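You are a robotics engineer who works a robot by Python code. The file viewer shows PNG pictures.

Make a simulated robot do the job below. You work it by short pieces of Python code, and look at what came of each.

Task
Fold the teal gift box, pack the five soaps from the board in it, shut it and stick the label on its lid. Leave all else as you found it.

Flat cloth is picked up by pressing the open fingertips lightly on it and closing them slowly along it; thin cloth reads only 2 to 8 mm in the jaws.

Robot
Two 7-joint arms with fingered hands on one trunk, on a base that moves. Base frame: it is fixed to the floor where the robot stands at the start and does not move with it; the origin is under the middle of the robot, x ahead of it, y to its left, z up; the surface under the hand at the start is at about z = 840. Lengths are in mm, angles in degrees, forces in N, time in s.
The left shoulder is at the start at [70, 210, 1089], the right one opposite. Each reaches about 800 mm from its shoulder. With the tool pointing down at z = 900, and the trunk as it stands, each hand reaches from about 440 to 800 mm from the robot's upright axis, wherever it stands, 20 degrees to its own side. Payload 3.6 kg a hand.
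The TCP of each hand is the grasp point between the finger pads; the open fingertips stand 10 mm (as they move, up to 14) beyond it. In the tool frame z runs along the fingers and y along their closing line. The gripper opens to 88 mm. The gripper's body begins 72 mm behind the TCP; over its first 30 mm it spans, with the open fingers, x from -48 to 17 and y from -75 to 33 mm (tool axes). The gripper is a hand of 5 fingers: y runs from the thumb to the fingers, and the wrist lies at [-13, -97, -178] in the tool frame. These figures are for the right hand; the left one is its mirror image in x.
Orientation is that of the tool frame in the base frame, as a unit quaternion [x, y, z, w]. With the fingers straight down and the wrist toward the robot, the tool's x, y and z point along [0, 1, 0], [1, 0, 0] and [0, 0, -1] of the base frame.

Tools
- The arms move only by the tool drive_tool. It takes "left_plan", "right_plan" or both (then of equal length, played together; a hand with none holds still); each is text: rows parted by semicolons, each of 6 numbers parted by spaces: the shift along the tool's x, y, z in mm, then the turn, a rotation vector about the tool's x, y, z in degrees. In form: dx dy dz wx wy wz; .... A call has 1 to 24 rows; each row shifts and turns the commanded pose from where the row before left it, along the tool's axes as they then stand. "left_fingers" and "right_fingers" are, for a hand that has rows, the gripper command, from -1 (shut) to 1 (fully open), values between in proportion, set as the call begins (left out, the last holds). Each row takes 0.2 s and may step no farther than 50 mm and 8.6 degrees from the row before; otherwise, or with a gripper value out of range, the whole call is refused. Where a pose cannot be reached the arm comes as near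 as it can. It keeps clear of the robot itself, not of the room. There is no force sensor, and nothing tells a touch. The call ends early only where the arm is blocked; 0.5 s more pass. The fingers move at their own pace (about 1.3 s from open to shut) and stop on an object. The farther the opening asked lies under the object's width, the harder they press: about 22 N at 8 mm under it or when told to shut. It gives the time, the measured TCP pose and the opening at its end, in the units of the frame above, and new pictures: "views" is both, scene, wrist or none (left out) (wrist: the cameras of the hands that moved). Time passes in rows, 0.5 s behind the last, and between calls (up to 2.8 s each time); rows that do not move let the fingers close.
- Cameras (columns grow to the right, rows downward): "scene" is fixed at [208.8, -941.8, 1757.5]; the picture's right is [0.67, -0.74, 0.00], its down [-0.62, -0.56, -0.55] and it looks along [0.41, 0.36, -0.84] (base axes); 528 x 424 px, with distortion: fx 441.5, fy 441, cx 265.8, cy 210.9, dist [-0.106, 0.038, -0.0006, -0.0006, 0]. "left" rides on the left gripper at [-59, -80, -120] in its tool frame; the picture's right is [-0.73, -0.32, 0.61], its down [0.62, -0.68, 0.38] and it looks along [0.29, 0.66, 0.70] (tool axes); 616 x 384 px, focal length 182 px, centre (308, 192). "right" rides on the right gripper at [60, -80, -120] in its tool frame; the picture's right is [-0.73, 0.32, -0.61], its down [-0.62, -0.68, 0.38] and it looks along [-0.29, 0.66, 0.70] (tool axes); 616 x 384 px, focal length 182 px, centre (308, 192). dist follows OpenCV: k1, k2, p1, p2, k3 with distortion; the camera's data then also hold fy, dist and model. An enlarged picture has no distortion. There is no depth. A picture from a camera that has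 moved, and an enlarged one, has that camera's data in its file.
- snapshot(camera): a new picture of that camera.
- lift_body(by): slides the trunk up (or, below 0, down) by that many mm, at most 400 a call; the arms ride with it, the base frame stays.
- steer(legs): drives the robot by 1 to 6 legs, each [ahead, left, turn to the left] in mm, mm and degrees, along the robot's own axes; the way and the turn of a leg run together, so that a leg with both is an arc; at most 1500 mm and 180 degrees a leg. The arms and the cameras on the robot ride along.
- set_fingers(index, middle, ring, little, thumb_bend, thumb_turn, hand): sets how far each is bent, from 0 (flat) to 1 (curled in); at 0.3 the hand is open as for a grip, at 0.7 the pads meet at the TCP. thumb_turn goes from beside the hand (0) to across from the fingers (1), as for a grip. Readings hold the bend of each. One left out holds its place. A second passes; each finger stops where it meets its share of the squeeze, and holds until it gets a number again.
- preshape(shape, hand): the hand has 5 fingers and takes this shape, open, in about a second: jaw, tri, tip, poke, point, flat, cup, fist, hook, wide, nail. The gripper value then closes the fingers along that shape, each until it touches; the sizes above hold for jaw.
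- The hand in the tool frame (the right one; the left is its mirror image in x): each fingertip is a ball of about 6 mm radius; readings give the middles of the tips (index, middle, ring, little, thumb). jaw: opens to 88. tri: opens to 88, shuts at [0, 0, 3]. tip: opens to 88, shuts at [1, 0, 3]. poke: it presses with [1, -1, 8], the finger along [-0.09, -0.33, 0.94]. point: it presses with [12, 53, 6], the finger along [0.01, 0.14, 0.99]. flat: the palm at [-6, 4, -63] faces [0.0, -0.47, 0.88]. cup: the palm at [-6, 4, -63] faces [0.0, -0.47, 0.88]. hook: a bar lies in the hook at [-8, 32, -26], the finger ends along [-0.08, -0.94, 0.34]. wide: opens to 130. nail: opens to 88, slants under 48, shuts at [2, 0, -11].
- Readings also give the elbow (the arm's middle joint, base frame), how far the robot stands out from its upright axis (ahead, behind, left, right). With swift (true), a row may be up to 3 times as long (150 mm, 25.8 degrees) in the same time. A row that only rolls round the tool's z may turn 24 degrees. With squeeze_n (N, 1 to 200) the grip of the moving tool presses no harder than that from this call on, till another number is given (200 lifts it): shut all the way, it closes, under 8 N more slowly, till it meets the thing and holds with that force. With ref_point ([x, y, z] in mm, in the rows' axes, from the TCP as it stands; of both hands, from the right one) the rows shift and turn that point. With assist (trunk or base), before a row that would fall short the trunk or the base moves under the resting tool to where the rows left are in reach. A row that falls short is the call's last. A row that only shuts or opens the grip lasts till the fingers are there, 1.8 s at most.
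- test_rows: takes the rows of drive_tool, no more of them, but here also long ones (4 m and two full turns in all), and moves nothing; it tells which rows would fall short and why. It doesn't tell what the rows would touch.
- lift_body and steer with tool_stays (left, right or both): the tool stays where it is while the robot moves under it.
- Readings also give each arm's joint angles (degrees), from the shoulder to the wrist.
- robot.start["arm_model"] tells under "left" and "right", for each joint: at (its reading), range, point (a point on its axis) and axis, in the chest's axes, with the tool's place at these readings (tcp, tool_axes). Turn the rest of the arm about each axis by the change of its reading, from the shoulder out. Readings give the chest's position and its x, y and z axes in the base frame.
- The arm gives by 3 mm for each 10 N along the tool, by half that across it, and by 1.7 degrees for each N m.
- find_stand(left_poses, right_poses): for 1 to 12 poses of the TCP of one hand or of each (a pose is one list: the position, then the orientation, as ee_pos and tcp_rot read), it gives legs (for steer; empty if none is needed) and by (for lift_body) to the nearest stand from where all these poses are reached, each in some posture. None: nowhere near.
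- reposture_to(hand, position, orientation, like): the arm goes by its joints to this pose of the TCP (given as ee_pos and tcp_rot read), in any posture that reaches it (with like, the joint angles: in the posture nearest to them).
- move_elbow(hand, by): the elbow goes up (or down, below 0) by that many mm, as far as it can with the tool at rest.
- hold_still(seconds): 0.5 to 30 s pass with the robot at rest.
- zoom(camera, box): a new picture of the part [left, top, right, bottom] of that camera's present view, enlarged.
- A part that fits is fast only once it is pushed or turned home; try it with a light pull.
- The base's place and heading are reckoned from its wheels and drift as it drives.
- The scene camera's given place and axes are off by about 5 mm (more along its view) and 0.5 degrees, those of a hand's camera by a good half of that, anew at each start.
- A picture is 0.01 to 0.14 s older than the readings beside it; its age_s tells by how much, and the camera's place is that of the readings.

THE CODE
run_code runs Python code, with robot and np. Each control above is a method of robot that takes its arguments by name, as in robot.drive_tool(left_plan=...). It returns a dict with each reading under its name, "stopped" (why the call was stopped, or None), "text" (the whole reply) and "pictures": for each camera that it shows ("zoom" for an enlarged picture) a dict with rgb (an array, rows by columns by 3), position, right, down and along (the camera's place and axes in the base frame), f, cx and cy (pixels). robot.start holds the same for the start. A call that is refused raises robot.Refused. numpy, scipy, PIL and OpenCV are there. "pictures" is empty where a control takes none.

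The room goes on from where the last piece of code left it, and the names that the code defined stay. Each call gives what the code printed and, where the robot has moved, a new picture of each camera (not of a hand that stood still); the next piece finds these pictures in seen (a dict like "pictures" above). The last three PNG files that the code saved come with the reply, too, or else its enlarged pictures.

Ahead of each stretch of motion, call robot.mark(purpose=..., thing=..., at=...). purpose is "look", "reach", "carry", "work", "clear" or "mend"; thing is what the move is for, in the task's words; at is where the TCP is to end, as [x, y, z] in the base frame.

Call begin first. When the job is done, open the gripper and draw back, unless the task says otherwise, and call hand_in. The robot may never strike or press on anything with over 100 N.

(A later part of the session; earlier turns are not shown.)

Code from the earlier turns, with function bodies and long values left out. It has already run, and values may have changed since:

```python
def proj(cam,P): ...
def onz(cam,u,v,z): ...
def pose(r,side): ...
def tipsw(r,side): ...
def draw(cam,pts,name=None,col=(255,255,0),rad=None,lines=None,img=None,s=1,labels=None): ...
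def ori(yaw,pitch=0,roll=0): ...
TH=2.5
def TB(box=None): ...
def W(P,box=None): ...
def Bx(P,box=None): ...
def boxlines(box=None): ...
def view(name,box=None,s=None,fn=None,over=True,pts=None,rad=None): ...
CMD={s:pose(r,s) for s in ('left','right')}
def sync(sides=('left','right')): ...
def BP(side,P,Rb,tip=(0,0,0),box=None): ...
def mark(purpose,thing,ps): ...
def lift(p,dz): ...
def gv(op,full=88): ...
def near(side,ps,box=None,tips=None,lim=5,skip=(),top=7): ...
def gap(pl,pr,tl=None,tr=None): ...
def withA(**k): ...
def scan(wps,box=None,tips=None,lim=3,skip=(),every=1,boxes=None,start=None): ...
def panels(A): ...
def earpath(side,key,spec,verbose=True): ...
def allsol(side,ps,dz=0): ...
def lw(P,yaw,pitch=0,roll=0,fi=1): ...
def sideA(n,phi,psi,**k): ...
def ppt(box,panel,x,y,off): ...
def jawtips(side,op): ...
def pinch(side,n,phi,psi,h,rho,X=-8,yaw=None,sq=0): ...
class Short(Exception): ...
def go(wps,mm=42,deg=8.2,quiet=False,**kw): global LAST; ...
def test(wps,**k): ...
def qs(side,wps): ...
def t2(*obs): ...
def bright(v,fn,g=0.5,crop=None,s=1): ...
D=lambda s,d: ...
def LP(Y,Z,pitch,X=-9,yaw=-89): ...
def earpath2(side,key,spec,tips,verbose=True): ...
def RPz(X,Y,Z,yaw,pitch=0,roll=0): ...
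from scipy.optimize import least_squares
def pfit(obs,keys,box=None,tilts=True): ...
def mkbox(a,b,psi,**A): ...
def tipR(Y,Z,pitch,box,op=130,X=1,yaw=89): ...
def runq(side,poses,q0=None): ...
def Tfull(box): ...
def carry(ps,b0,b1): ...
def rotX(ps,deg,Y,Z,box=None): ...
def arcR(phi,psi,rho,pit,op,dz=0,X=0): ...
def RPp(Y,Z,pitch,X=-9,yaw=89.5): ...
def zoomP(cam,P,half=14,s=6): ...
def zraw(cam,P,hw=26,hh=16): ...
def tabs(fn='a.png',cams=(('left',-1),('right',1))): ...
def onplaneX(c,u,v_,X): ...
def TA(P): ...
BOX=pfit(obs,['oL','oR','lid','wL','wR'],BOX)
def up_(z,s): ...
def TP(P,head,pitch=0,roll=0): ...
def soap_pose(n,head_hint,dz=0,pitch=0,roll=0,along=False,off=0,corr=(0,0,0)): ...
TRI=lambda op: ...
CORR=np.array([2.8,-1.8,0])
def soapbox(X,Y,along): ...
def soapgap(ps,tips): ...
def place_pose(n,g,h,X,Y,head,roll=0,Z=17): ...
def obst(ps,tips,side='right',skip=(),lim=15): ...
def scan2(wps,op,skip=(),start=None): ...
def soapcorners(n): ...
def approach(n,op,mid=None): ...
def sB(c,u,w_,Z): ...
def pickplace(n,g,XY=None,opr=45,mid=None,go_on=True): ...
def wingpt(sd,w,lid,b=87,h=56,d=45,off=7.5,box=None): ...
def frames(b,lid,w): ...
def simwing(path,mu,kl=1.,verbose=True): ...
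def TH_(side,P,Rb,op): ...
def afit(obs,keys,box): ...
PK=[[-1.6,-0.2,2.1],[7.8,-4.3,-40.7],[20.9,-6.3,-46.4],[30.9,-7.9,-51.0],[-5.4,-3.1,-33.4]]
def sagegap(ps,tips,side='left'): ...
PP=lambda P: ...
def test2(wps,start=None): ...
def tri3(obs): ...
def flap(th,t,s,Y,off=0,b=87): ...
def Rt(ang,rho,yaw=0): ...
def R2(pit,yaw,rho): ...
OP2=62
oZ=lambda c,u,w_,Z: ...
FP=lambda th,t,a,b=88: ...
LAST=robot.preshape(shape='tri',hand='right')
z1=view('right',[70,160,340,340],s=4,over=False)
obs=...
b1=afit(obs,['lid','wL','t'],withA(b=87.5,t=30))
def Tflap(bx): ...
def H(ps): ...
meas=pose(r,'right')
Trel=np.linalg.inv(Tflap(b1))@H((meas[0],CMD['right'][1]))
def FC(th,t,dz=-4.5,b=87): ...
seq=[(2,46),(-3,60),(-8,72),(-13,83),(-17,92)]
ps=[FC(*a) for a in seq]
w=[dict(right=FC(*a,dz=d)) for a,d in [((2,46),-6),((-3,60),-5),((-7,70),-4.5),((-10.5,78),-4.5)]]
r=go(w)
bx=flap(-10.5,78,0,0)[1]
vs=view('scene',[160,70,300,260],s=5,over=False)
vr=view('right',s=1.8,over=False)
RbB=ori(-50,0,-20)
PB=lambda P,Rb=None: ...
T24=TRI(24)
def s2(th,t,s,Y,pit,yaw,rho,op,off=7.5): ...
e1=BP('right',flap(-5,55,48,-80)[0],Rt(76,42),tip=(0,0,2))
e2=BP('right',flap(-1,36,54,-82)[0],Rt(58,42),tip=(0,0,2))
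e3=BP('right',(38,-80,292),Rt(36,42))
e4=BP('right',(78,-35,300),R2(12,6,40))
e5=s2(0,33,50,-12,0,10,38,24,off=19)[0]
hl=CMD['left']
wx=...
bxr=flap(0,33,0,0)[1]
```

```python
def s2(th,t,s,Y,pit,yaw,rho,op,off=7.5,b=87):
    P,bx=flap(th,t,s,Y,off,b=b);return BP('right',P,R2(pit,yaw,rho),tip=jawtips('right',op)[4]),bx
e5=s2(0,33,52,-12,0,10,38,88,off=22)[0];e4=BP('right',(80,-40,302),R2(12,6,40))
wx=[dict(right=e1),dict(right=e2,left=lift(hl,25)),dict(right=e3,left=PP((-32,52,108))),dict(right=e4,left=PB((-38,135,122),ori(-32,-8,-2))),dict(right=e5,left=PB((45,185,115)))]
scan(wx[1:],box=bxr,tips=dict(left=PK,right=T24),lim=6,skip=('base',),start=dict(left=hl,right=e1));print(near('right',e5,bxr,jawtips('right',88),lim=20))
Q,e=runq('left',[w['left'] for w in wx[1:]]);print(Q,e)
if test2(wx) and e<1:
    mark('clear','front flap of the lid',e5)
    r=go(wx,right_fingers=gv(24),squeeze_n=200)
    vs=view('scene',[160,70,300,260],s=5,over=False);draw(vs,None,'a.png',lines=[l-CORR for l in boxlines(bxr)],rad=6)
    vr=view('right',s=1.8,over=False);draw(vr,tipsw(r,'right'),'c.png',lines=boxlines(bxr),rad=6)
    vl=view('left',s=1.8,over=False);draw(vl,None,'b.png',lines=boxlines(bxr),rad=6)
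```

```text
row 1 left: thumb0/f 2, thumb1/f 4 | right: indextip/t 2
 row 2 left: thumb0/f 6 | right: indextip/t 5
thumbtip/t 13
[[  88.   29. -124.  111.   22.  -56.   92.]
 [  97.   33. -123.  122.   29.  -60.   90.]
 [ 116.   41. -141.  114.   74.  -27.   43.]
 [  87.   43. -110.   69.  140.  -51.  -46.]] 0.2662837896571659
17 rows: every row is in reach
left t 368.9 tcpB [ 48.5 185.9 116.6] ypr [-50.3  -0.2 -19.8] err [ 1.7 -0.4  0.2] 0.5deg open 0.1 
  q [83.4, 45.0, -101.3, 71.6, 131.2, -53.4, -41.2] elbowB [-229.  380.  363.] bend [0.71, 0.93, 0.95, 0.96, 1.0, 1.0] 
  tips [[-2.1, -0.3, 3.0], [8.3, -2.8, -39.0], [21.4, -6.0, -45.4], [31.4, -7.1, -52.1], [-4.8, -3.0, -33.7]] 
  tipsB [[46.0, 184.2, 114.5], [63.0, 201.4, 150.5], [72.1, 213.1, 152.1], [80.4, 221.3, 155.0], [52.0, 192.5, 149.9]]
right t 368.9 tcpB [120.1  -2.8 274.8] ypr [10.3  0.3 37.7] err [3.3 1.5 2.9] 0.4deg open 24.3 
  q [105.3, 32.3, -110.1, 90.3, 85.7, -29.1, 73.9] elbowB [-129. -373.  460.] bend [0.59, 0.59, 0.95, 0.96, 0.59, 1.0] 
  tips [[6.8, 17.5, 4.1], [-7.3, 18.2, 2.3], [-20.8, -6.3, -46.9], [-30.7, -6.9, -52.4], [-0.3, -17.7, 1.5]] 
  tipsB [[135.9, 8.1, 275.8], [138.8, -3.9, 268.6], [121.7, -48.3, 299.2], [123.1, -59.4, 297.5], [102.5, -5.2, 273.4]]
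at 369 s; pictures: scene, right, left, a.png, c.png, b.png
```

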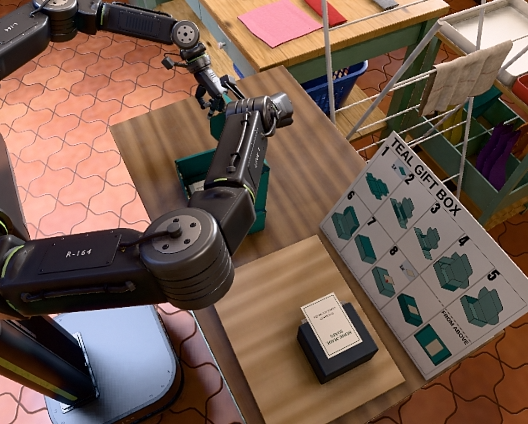

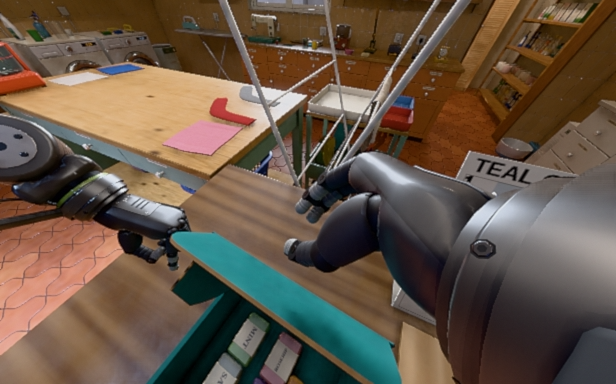

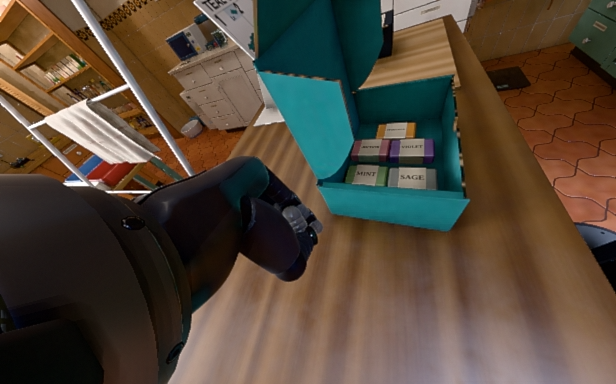

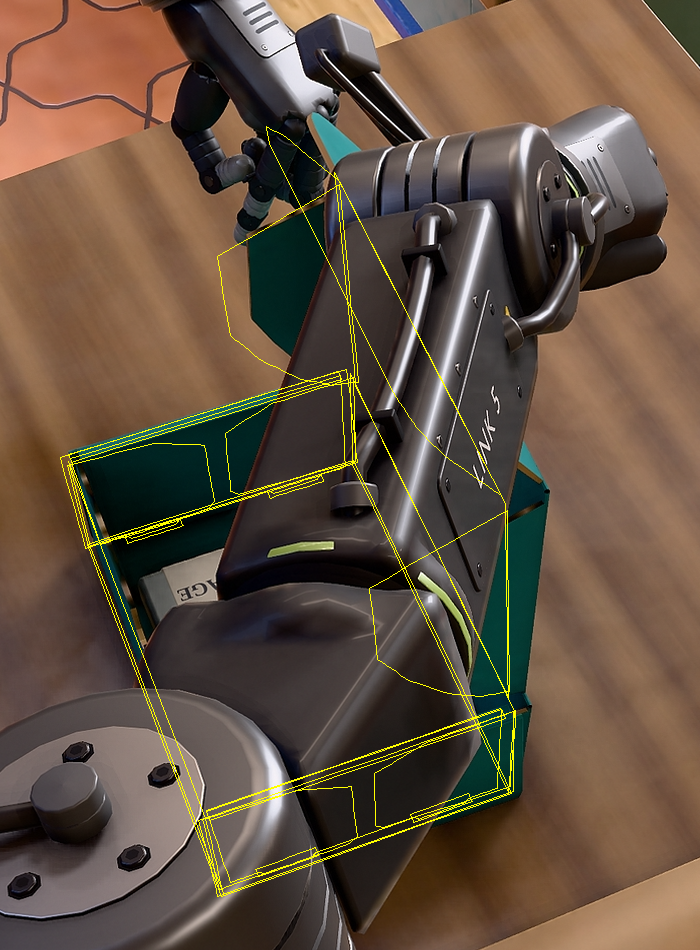

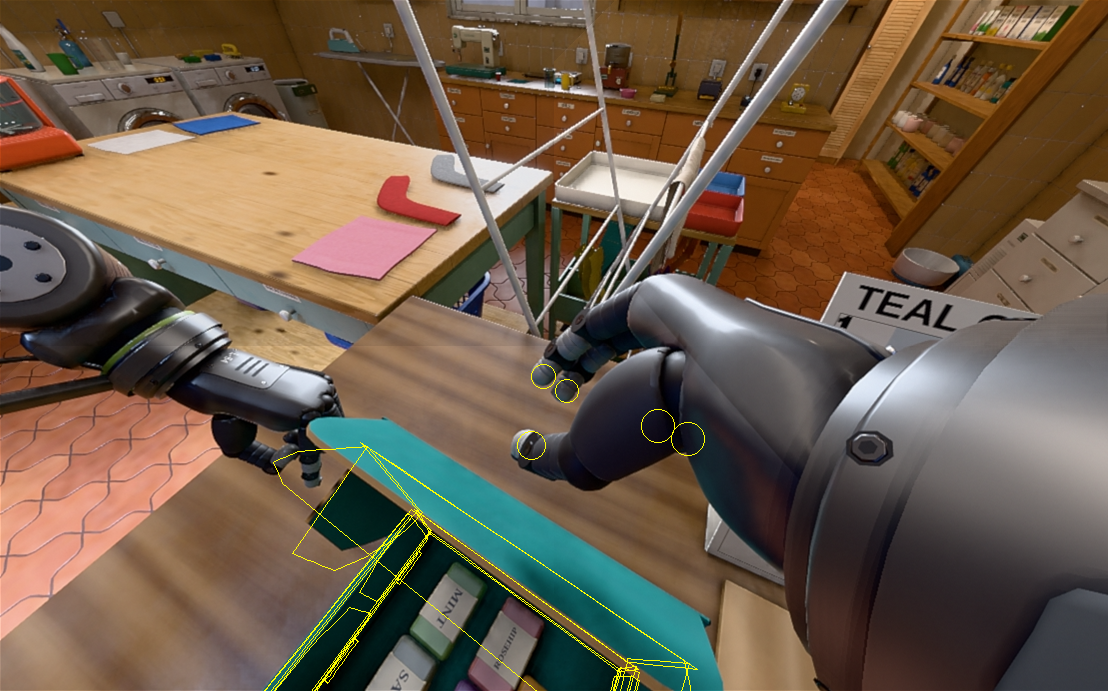

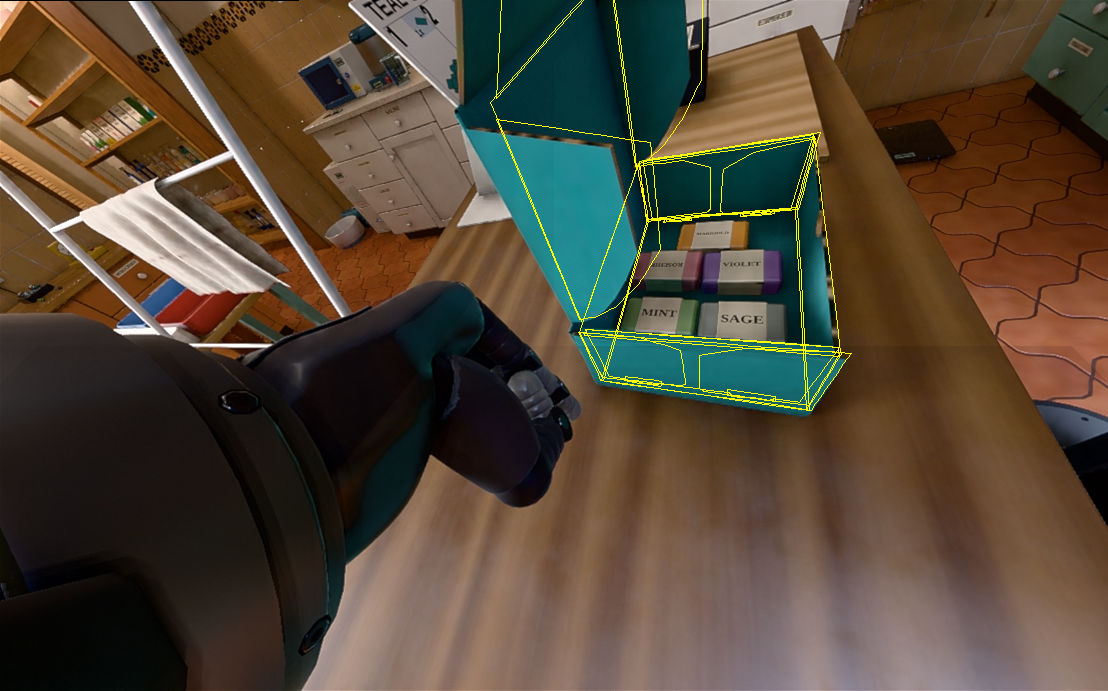

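```python
obs=[(vs,549,491,'lid',287.5,-103,0),(vs,247,236,'wL',260,163,0),(vs,252,314,'wL',208,163,0),(vs,312,116,'t',352,78,0),(vr,711,622,'lid',287.5,-103,1.5),(vr,308,432,'t',352,78,0),(vr,345,550,'wL',208,163,-1.5),
(vl,456,112,'lid',287.5,103,1.5),(vl,467,128,'wL',281,102,1.5),(vl,611,147,'wL',260,163,1.5),(vl,570,329,'b',144,110,1.5)]
b1=afit(obs,['b','lid','wL','t'],withA(b=85,t=35,lid=-2))
z1=view('left',[300,130,480,240],s=6,over=False);draw(z1,None,'a.png',lines=boxlines(b1))
draw(vr,tipsw(r,'right'),'c.png',lines=boxlines(b1),rad=6)
print(flap(0,0,0,0)[0],ppt(b1,'t',352,0,0),ppt(b1,'lid',144,0,0),near('right',pose(r,'right'),b1,jawtips('right',88),lim=25))
print('sage front',[Bx(onz(z1,u,w_,839.8+21)).round(1) for u,w_ in [(100,100)]])
```

```text
res mm [1.8 1.7 2.7 2.2 2.6 7.7 1.8 2.6 2.4 0.7 2.7]
{'b': np.float64(81.9), 'lid': np.float64(4.2), 'wL': np.float64(88.5), 't': np.float64(32.6)}
[ 77.19   0.   215.15] [ 62.21   0.   270.78] [83.46  0.   71.04] thumbtip/t 0, thumb1/t 13
sage front [array([140.5, -17.8,  21. ])]
at 369 s; pictures: a.png, c.png
```

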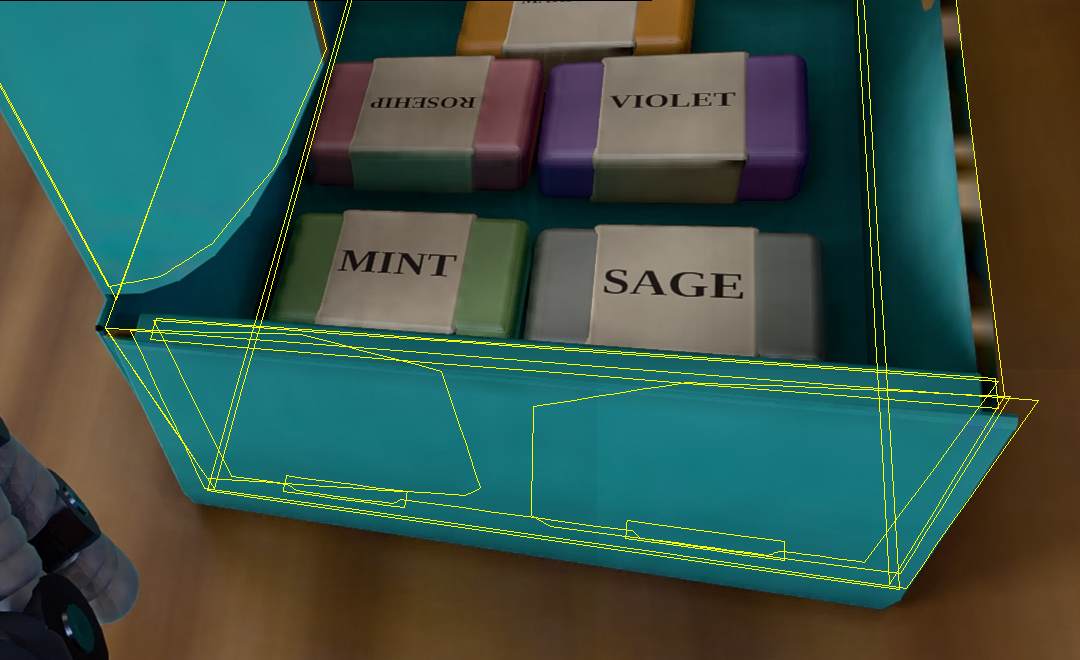

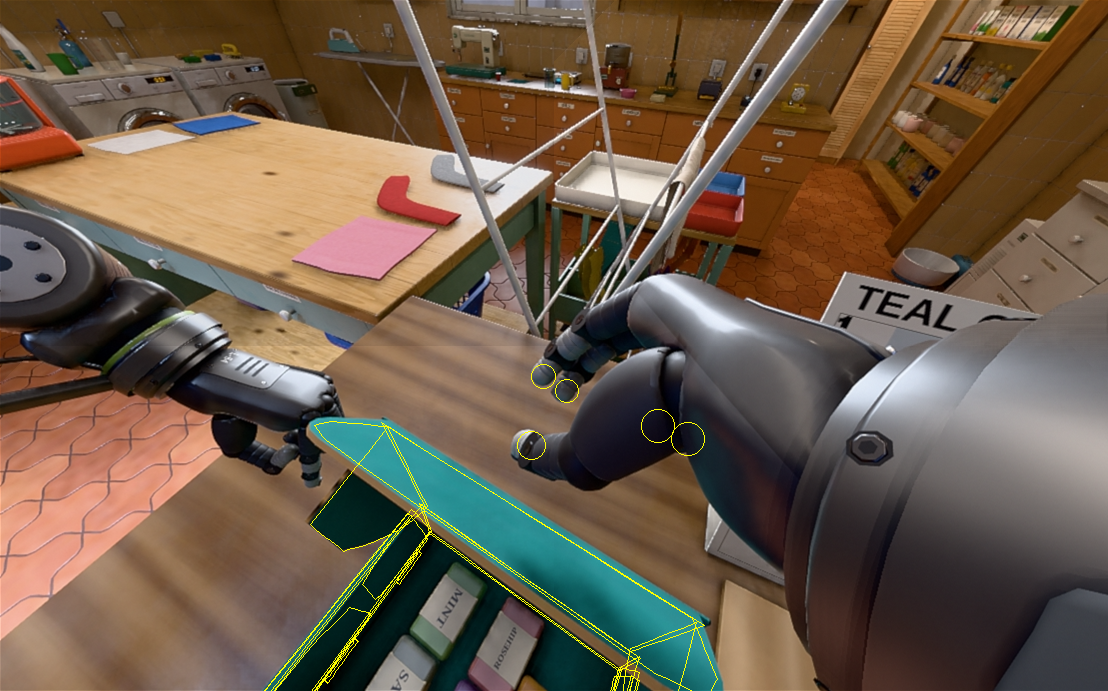

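```python
BOX['O']=W((1.5,0.5,0));BOX['A'].update(b=83.5,lid=2.5,t=33,wL=91);sync()
YT=-8;TR2=jawtips('right',OP2)
S2=lambda th,t,s,pit,yaw,rho,b=84,off=7.5:s2(th,t,s,YT,pit,yaw,rho,OP2,off,b)
seqA=[(-4,33,50,0,10,38),(10,37,49.5,2,13,33),(25,43,48,6,18,25),(39,48,46,12,23,15),(52,52,44,17,27,8)]
A_=[S2(*a) for a in seqA];lp=[None,None,PB((100,165,105)),PB((106,85,78)),PB((96,14,60))]
for (p,b),l in zip(A_,lp): print(Bx(p[0]).round(),near('right',p,b,TR2,lim=8),'|',l and near('left',l,b,PK,lim=12),l and gap(l,p,PK,TR2))
wA=[dict(right=p,mm=22,**({'left':l} if l else {})) for (p,b),l in zip(A_,lp)]
test2(wA);print(ppt(withA(b=84),'b',73.5+60,14,7.5))
```

```text
[110.  -2. 263.] thumbtip/t -1, thumb1/t 2 | None None
[ 61.  -0. 254.] thumbtip/t -1, thumb1/t 7 | None None
[ 14.   3. 231.] thumbtip/t -1 |  (157, 'palm', 'indextip')
[-22.   6. 201.] thumbtip/t -1 |  (91, 'camera', 'index2')
[-46.   9. 167.] thumbtip/t -1 | indextip/b 8, thumb1/lid 9, thumbtip/lid 9 (31, 'camera', 'index2')
15 rows: every row is in reach
[87.23 14.   60.14]
at 369 s; pictures: scene
```

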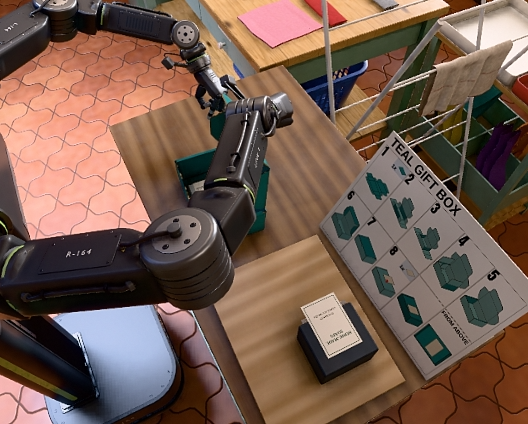

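```python
LAST=robot.preshape(shape='jaw',hand='right')
mark('work','lid of the teal gift box',A_[2][0])
w=[dict(right=S2(-4,33,51,0,10,38,off=11)[0],n=2)]+wA[:3]
r=go(w,right_fingers=gv(OP2))
bx=A_[2][1]
vs=view('scene',[160,70,300,260],s=5,over=False);draw(vs,None,'a.png',lines=[l-CORR for l in boxlines(bx)],rad=6)
vr=view('right',s=1.8,over=False);draw(vr,tipsw(r,'right'),'c.png',lines=boxlines(bx),rad=6)
vl=view('left',s=1.8,over=False);draw(vl,tipsw(r,'right'),'b.png',lines=boxlines(bx),rad=6)
```

```text
left t 373.1 tcpB [ 99.4 165.8 106.1] ypr [-49.8  -0.4 -19.8] err [-2.4 -0.5 -0.3] 0.4deg open 0.1 
  q [80.1, 31.5, -97.4, 49.9, 133.3, -59.6, -46.7] elbowB [-191.  323.  348.] bend [0.71, 0.93, 0.95, 0.96, 1.0, 1.0] 
  tips [[-2.1, -0.3, 3.0], [8.3, -2.8, -39.0], [21.4, -6.0, -45.4], [31.4, -7.1, -52.1], [-4.8, -3.0, -33.7]] 
  tipsB [[96.9, 164.1, 104.0], [113.8, 181.3, 140.0], [122.9, 193.0, 141.6], [131.1, 201.4, 144.5], [102.9, 172.3, 139.5]]
right t 373.1 tcpB [  9.8   3.2 232.8] ypr [20.7  6.2 23.4] err [-3.8  0.4  1.4] 0.4deg open 63.6 
  q [107.5, 34.6, -113.5, 116.3, 51.5, -41.1, 98.9] elbowB [-136. -386.  467.] bend [0.42, 0.42, 0.42, 0.41, 0.41, 0.99] 
  tips [[4.9, 36.0, 4.6], [-8.7, 36.5, 3.2], [-22.6, 37.4, 0.2], [-35.6, 39.0, -11.8], [0.4, -38.0, 2.2]] 
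  tipsB [[42.1, 20.5, 234.1], [47.0, 8.4, 230.0], [52.5, -4.5, 227.4], [58.7, -20.1, 233.3], [-26.3, -7.4, 227.2]]
at 373 s; pictures: scene, right, left, a.png, c.png, b.png
```

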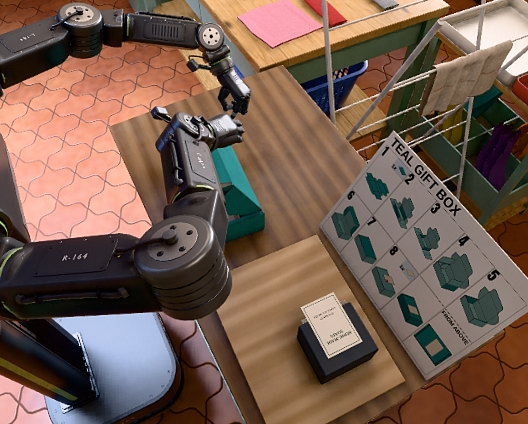

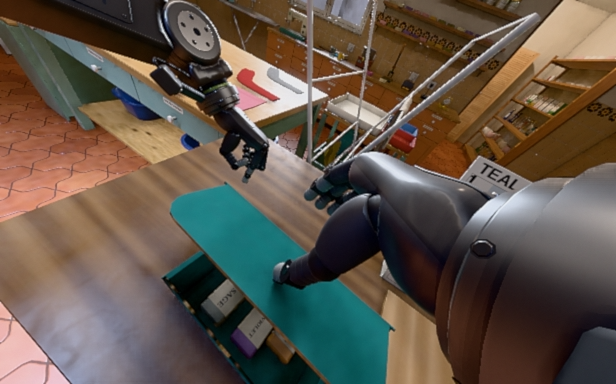

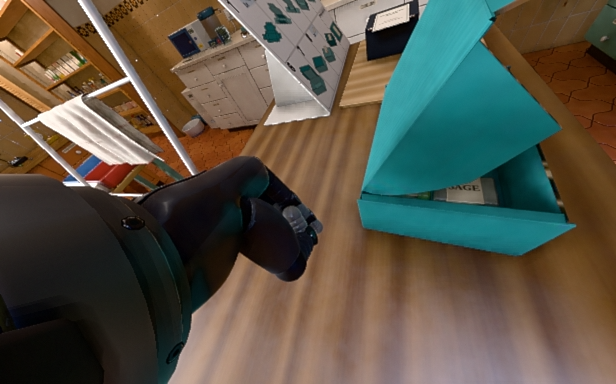

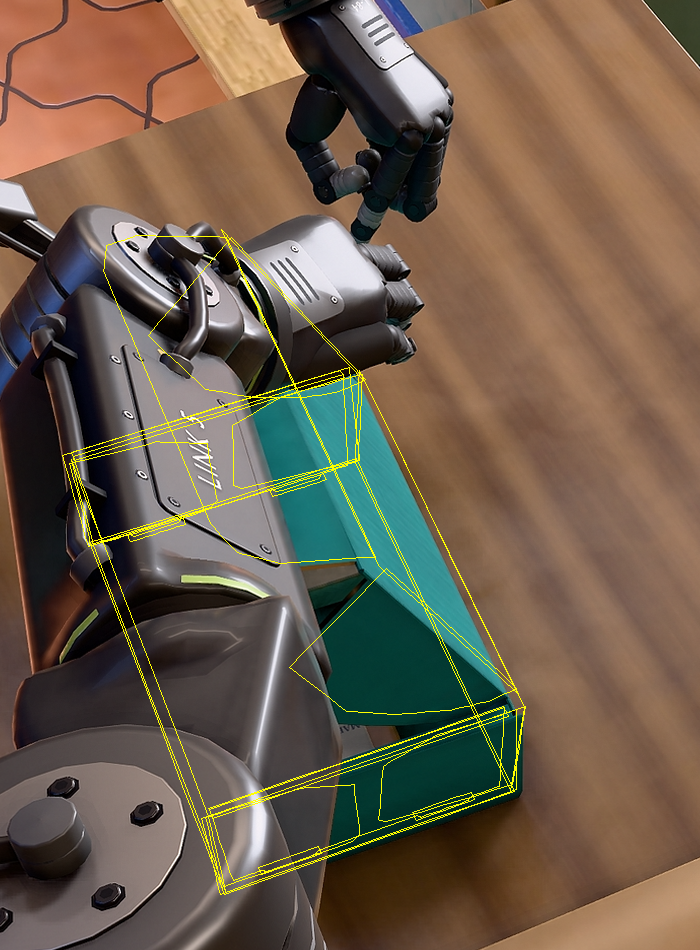

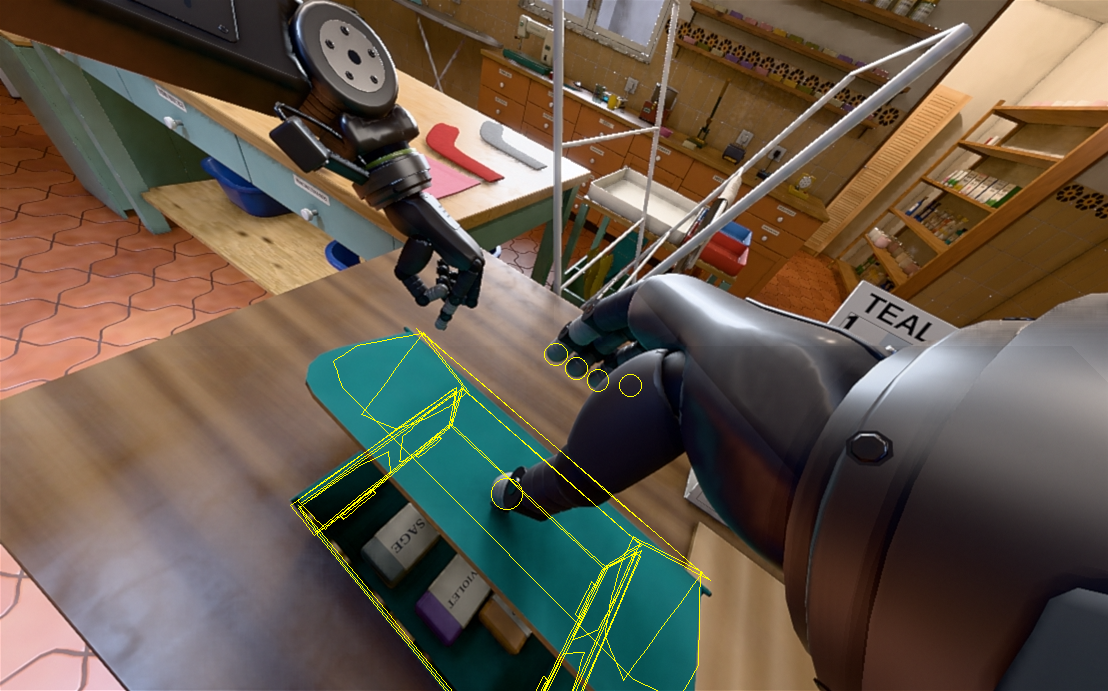

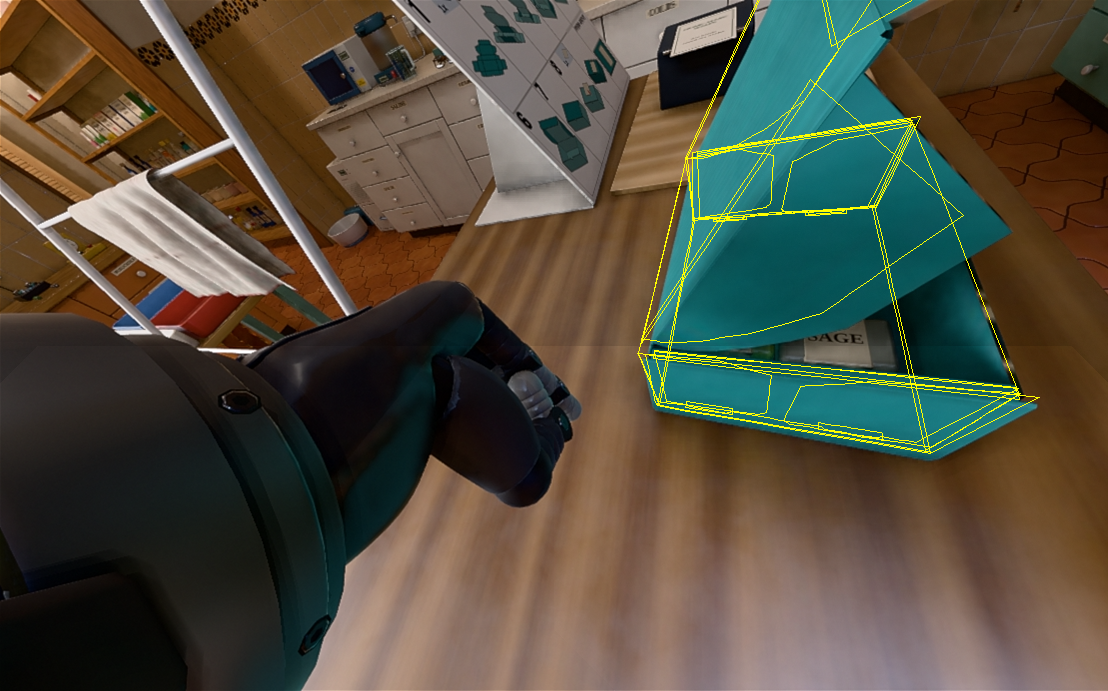

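```python
obs=[(vs,361,571,'lid',287.5,-103,0),(vs,282,673,'wR',260,-163,1.5),(vr,711,594,'lid',287.5,-103,1.5),(vr,406,328,'lid',287.5,103,1.5),(vr,308,385,'t',352,72,1.5),
(vl,884,36,'lid',287.5,103,1.5),(vl,871,67,'wL',281,102,1.5),(vl,1012,233,'wL',260,163,1.5),(vl,641,353,'b',144,110,1.5)]
b1=afit(obs,['b','lid','t'],A_[2][1])
def onflap(bx,r):
    T=panels(bx['A'])['t'][0];q=(Bx(tipsw(r,'right'))[4]-T[:3,3])@T[:3,:3];print('thumb s %.1f Y %.1f off %.1f'%(q[0]-287.5,q[1],TH/2-q[2]),'abs lid %.1f'%(bx['A']['lid']+bx['A']['b']-90))
onflap(b1,r)
draw(vr,tipsw(r,'right'),'c.png',lines=boxlines(b1),rad=6)
z1=view('left',[345,165,455,225],s=6,over=False);bright(z1,'a.png',0.7)
z2=view('scene',[215,190,275,235],s=6,over=False);bright(z2,'b.png',0.6)
```

```text
res mm [1.3 5.5 1.9 2.2 9.3 0.9 4.6 5.9 4.6]
{'b': np.float64(90.9), 'lid': np.float64(24.7), 't': np.float64(36.8)}
thumb s 44.7 Y -7.4 off 6.0 abs lid 25.6
at 373 s; pictures: c.png, a.png, b.png
```

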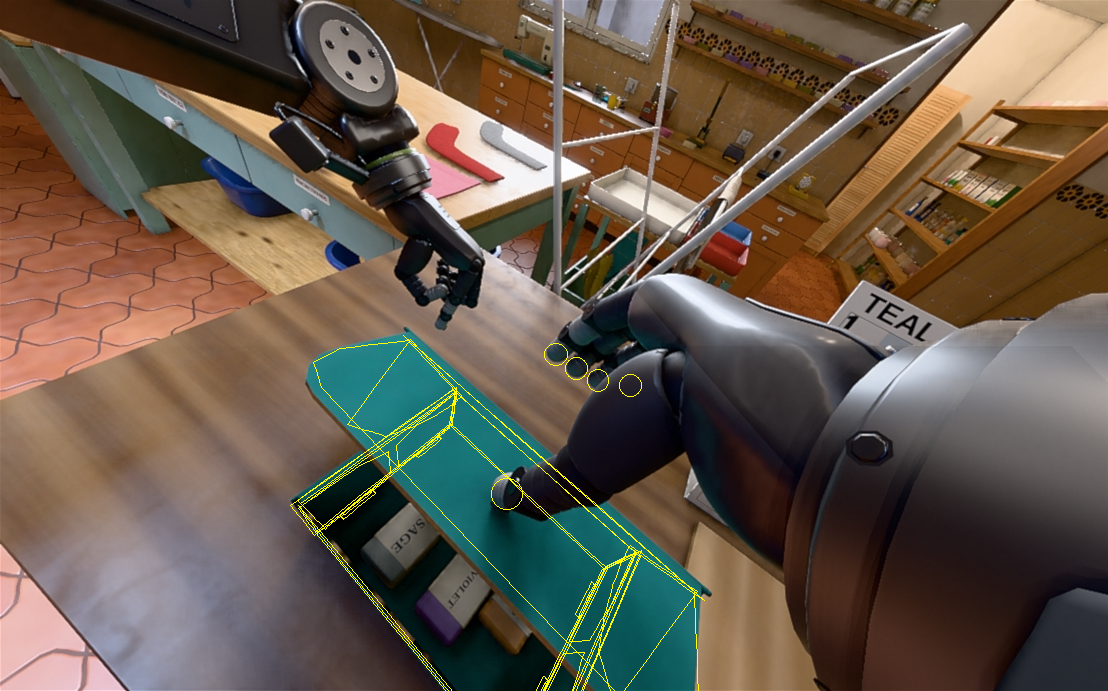

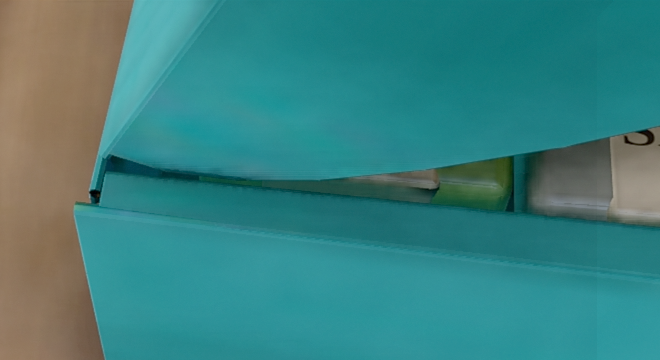

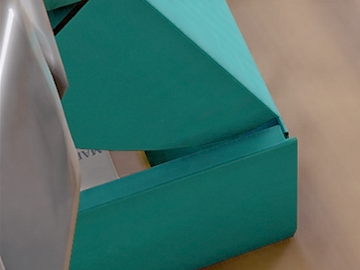

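```python
BOX['A'].update(b=90,lid=25.6,t=37);sync()
S2=lambda th,t,s,pit,yaw,rho,b=90,off=6.5:s2(th,t,s,YT,pit,yaw,rho,OP2,off,b)
seqA=[(38,42,43.5,12,23,15),(50,50,42,17,27,8)]
A_=[S2(*a) for a in seqA];lp=[PB((100,85,80)),PB((88,14,60))]
for (p,b),l in zip(A_,lp): print(Bx(p[0]).round(),near('right',p,b,TR2,lim=8),'|',near('left',l,b,PK,lim=12),gap(l,p,PK,TR2))
wA=[dict(right=p,mm=26,left=l) for (p,b),l in zip(A_,lp)]
mark('work','lid of the teal gift box',A_[-1][0])
r=go(wA);bx=A_[-1][1]
vs=view('scene',[160,70,300,260],s=5,over=False);draw(vs,None,'a.png',lines=[l-CORR for l in boxlines(bx)],rad=6)
vr=view('right',s=1.8,over=False);draw(vr,tipsw(r,'right'),'c.png',lines=boxlines(bx),rad=6)
vl=view('left',s=1.8,over=False);draw(vl,tipsw(r,'right'),'b.png',lines=boxlines(bx),rad=6)
```

```text
[-23.   6. 207.] thumbtip/t -2 |  (90, 'camera', 'index2')
[-48.   9. 174.] thumbtip/t -2 | indextip/b 6, thumb1/lid 7, thumbtip/lid 8 (25, 'camera', 'index2')
left t 375.3 tcpB [91.5 15.5 63.7] ypr [-50.    0.3 -20.2] err [1.7 0.2 2.3] 0.4deg open 0.1 
  q [78.4, 18.2, -104.1, 54.8, 131.5, -43.2, -34.6] elbowB [-163.  259.  330.] bend [0.71, 0.93, 0.95, 0.96, 1.0, 1.0] 
  tips [[-2.1, -0.3, 3.0], [8.3, -2.8, -39.0], [21.4, -6.0, -45.4], [31.4, -7.1, -52.1], [-4.8, -3.0, -33.7]] 
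  tipsB [[89.0, 13.8, 61.6], [105.9, 31.4, 97.4], [114.9, 43.2, 98.9], [123.1, 51.6, 101.7], [94.9, 22.5, 97.0]]
right t 375.3 tcpB [-46.8   9.1 174.2] ypr [27.7 14.7 -0.3] err [0.9 0.5 0. ] 0.7deg open 64.9 
  q [103.9, 22.3, -119.2, 127.7, 28.3, -67.3, 106.4] elbowB [-113. -323.  452.] bend [0.42, 0.42, 0.42, 0.41, 0.4, 0.99] 
  tips [[4.9, 36.0, 4.6], [-8.7, 36.5, 3.2], [-22.6, 37.4, 0.2], [-35.6, 39.0, -11.8], [0.3, -39.1, 2.9]] 
  tipsB [[-17.2, 30.2, 178.9], [-10.8, 18.2, 180.4], [-4.2, 5.9, 183.6], [0.4, -6.2, 195.7], [-79.7, -7.9, 161.5]]
at 375 s; pictures: scene, right, left, a.png, c.png, b.png
```

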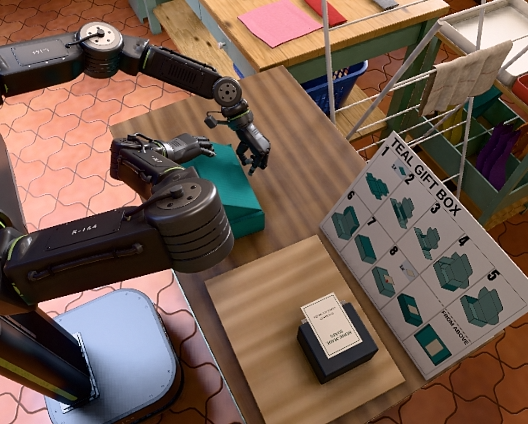

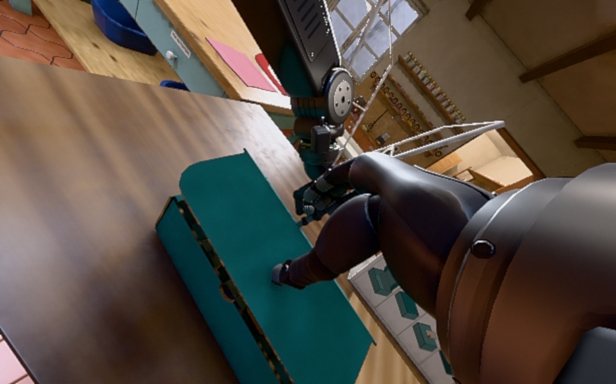

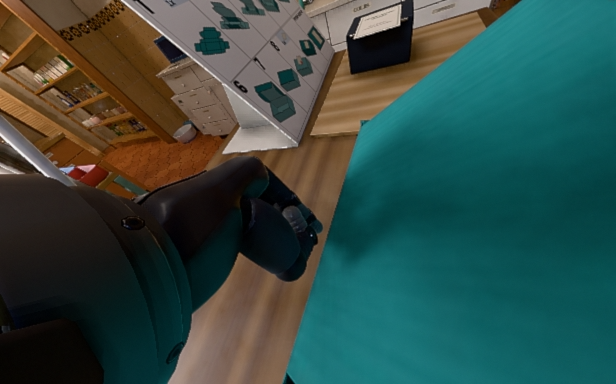

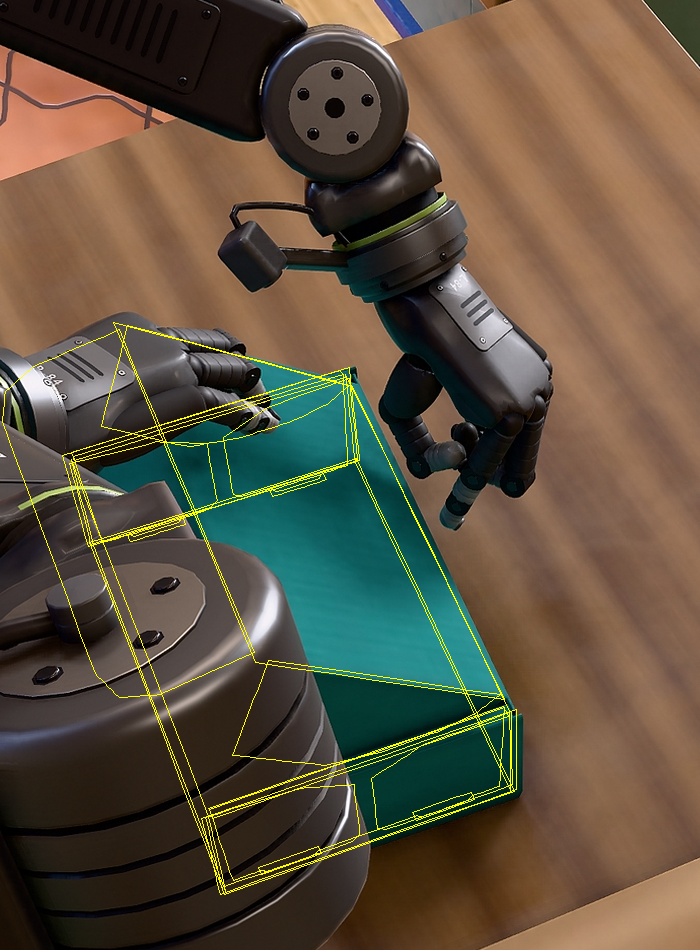

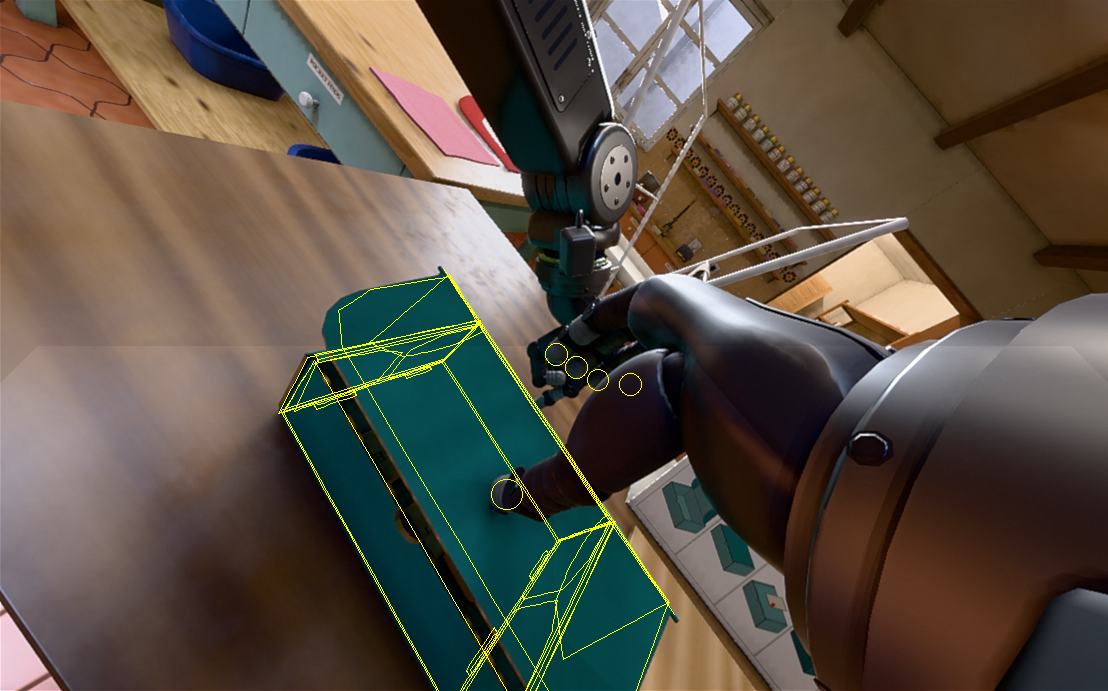

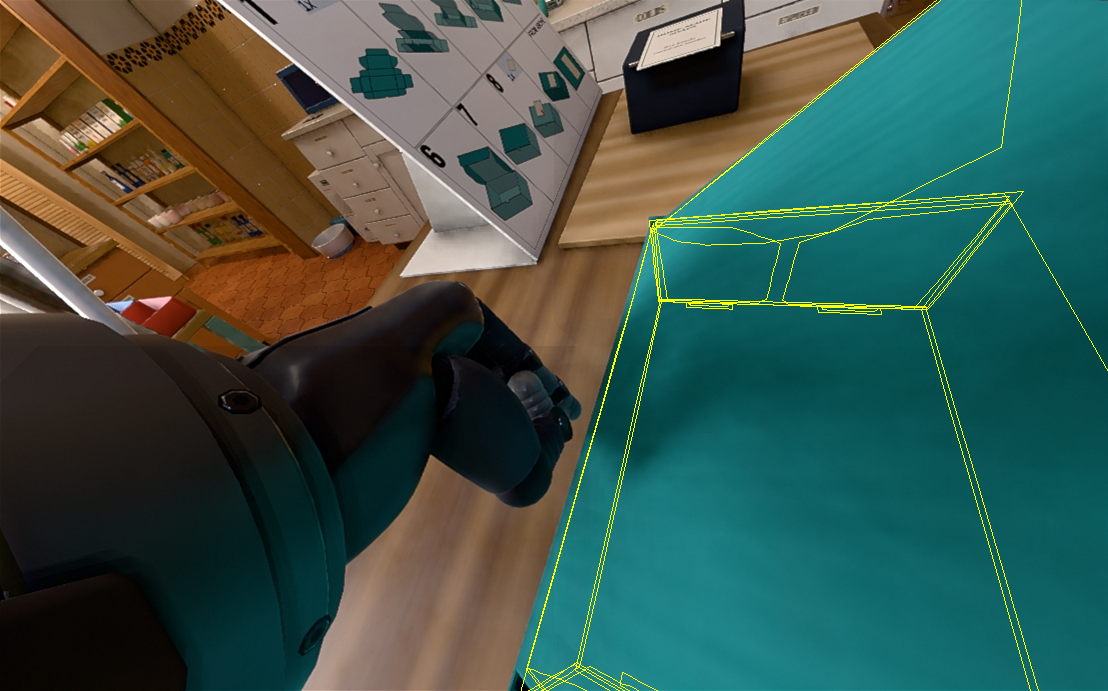

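```python
z1=view('right',[150,135,400,384],s=4,over=False);bright(z1,'a.png',0.6)
obs=[(vr,441,268,'lid',287.5,103,1.5),(vr,678,619,'lid',287.5,-103,1.5),(vr,323,333,'t',352,74,1.5)]
b1=afit(obs,['lid','t'],A_[-1][1]);onflap(b1,r)
draw(z1,tipsw(r,'right'),'b.png',lines=boxlines(b1),rad=6)
```

```text
res mm [0.3 2.3 7.8]
{'lid': np.float64(51.5), 't': np.float64(40.0)}
thumb s 40.9 Y -7.9 off 1.6 abs lid 51.5
at 375 s; pictures: a.png, b.png
```

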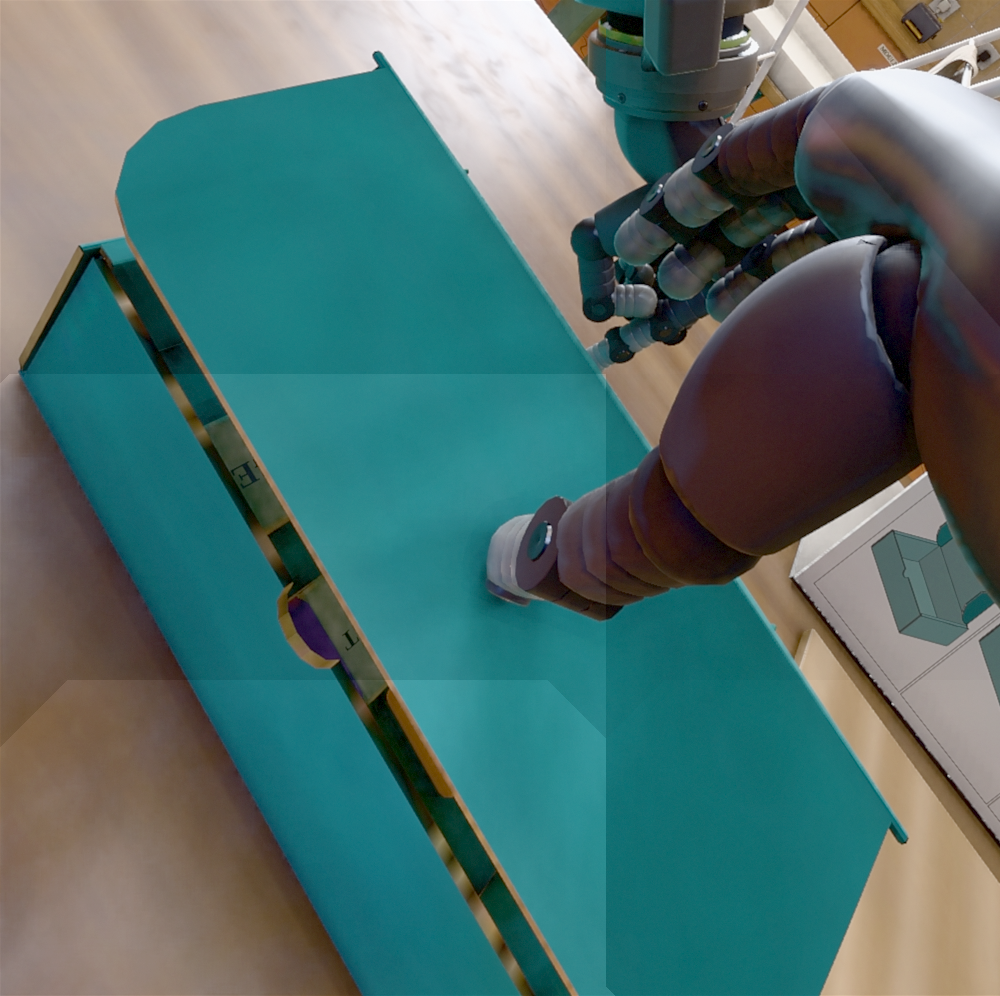

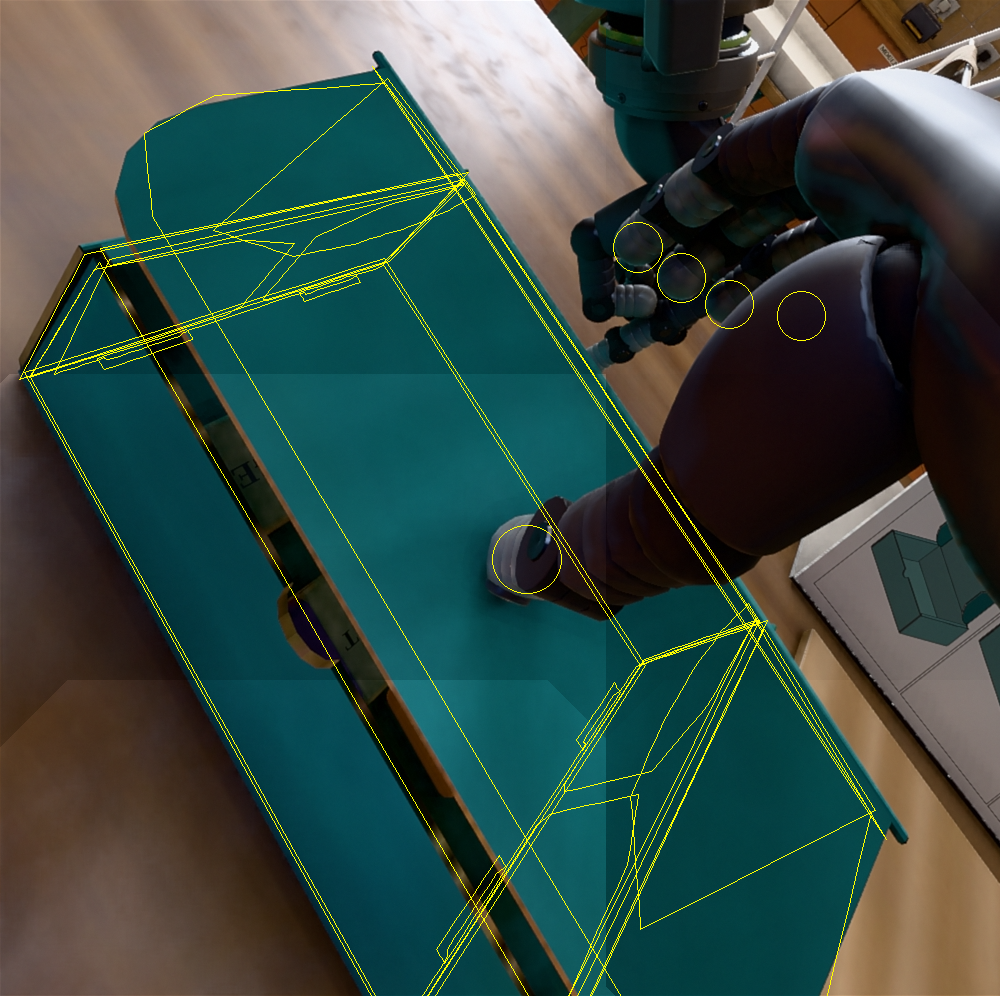

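```python
def pl(c,P0,P1,u,w_):
    a,b=proj(c,P0)[0],proj(c,P1)[0];n=np.array([-(b-a)[1],(b-a)[0]]);n/=np.linalg.norm(n);return (np.array([u,w_])-a)@n*np.linalg.norm(c['position']-(P0+P1)/2)/c['f']
def res(x):
    bx=withA(b=90,lid=x[0],t=x[1]);L=x[2];bx['O']=W((x[3],x[4],0));Pw=lambda pn,a,b,o:W(ppt(bx,pn,a,b,o),bx);o=[]
    for u,w_,Y in [(376,53,103.5),(906,840,-103.5)]:
        P=Pw('lid',287.5+x[5],Y,0.5);o+=list((proj(z1,P)[0]-[u,w_])*np.linalg.norm(z1['position']-P)/z1['f'])
    o+=[pl(z1,Pw('t',L,-40,1.5),Pw('t',L,40,1.5),u,w_) for u,w_ in [(128,232),(394,688),(577,994)]]
    o+=[pl(z1,Pw('t',290,97,1.5),Pw('t',330,97,1.5),u,w_) for u,w_ in [(370,72),(200,106)]]
    o+=[pl(z1,Pw('t',290,-97,1.5),Pw('t',330,-97,1.5),u,w_) for u,w_ in [(888,830),(821,994)]]
    T=panels(bx['A'])['t'][0];q=(Bx(tipsw(r,'right'),bx)[4]-T[:3,3])@T[:3,:3];o.append(TH/2-q[2]-7)
    o+=[pl(z1,Pw('f',-143.5,-60,1.5),Pw('f',-143.5,60,1.5),u,w_) for u,w_ in [(93,263),(283,585),(520,994)]]
    o+=[pl(z1,Pw('f',-73.5,-60,1.5),Pw('f',-73.5,60,1.5),u,w_)*0.5 for u,w_ in [(21,374),(363,994)]]
    o+=[x[3]/3,x[4]/3,x[5]/3];res.q=q
    return np.array(o)
s=least_squares(res,[51,45,352,0,0,0]);print(s.x.round(1),s.fun.round(1),res.q.round(1))
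```

```text
[ 51.1  48.5 356.2   1.1  -0.2   2.3] [ 1.3 -0.2  0.3 -0.1  0.4 -0.3 -0.1  1.6  0.1 -2.2  0.2 -0.3  0.3  0.9  0.5  0.  -0.5  0.4 -0.1  0.8] [329.6  -7.8  -5.4]
at 375 s; pictures: none, as the robot has not moved
```

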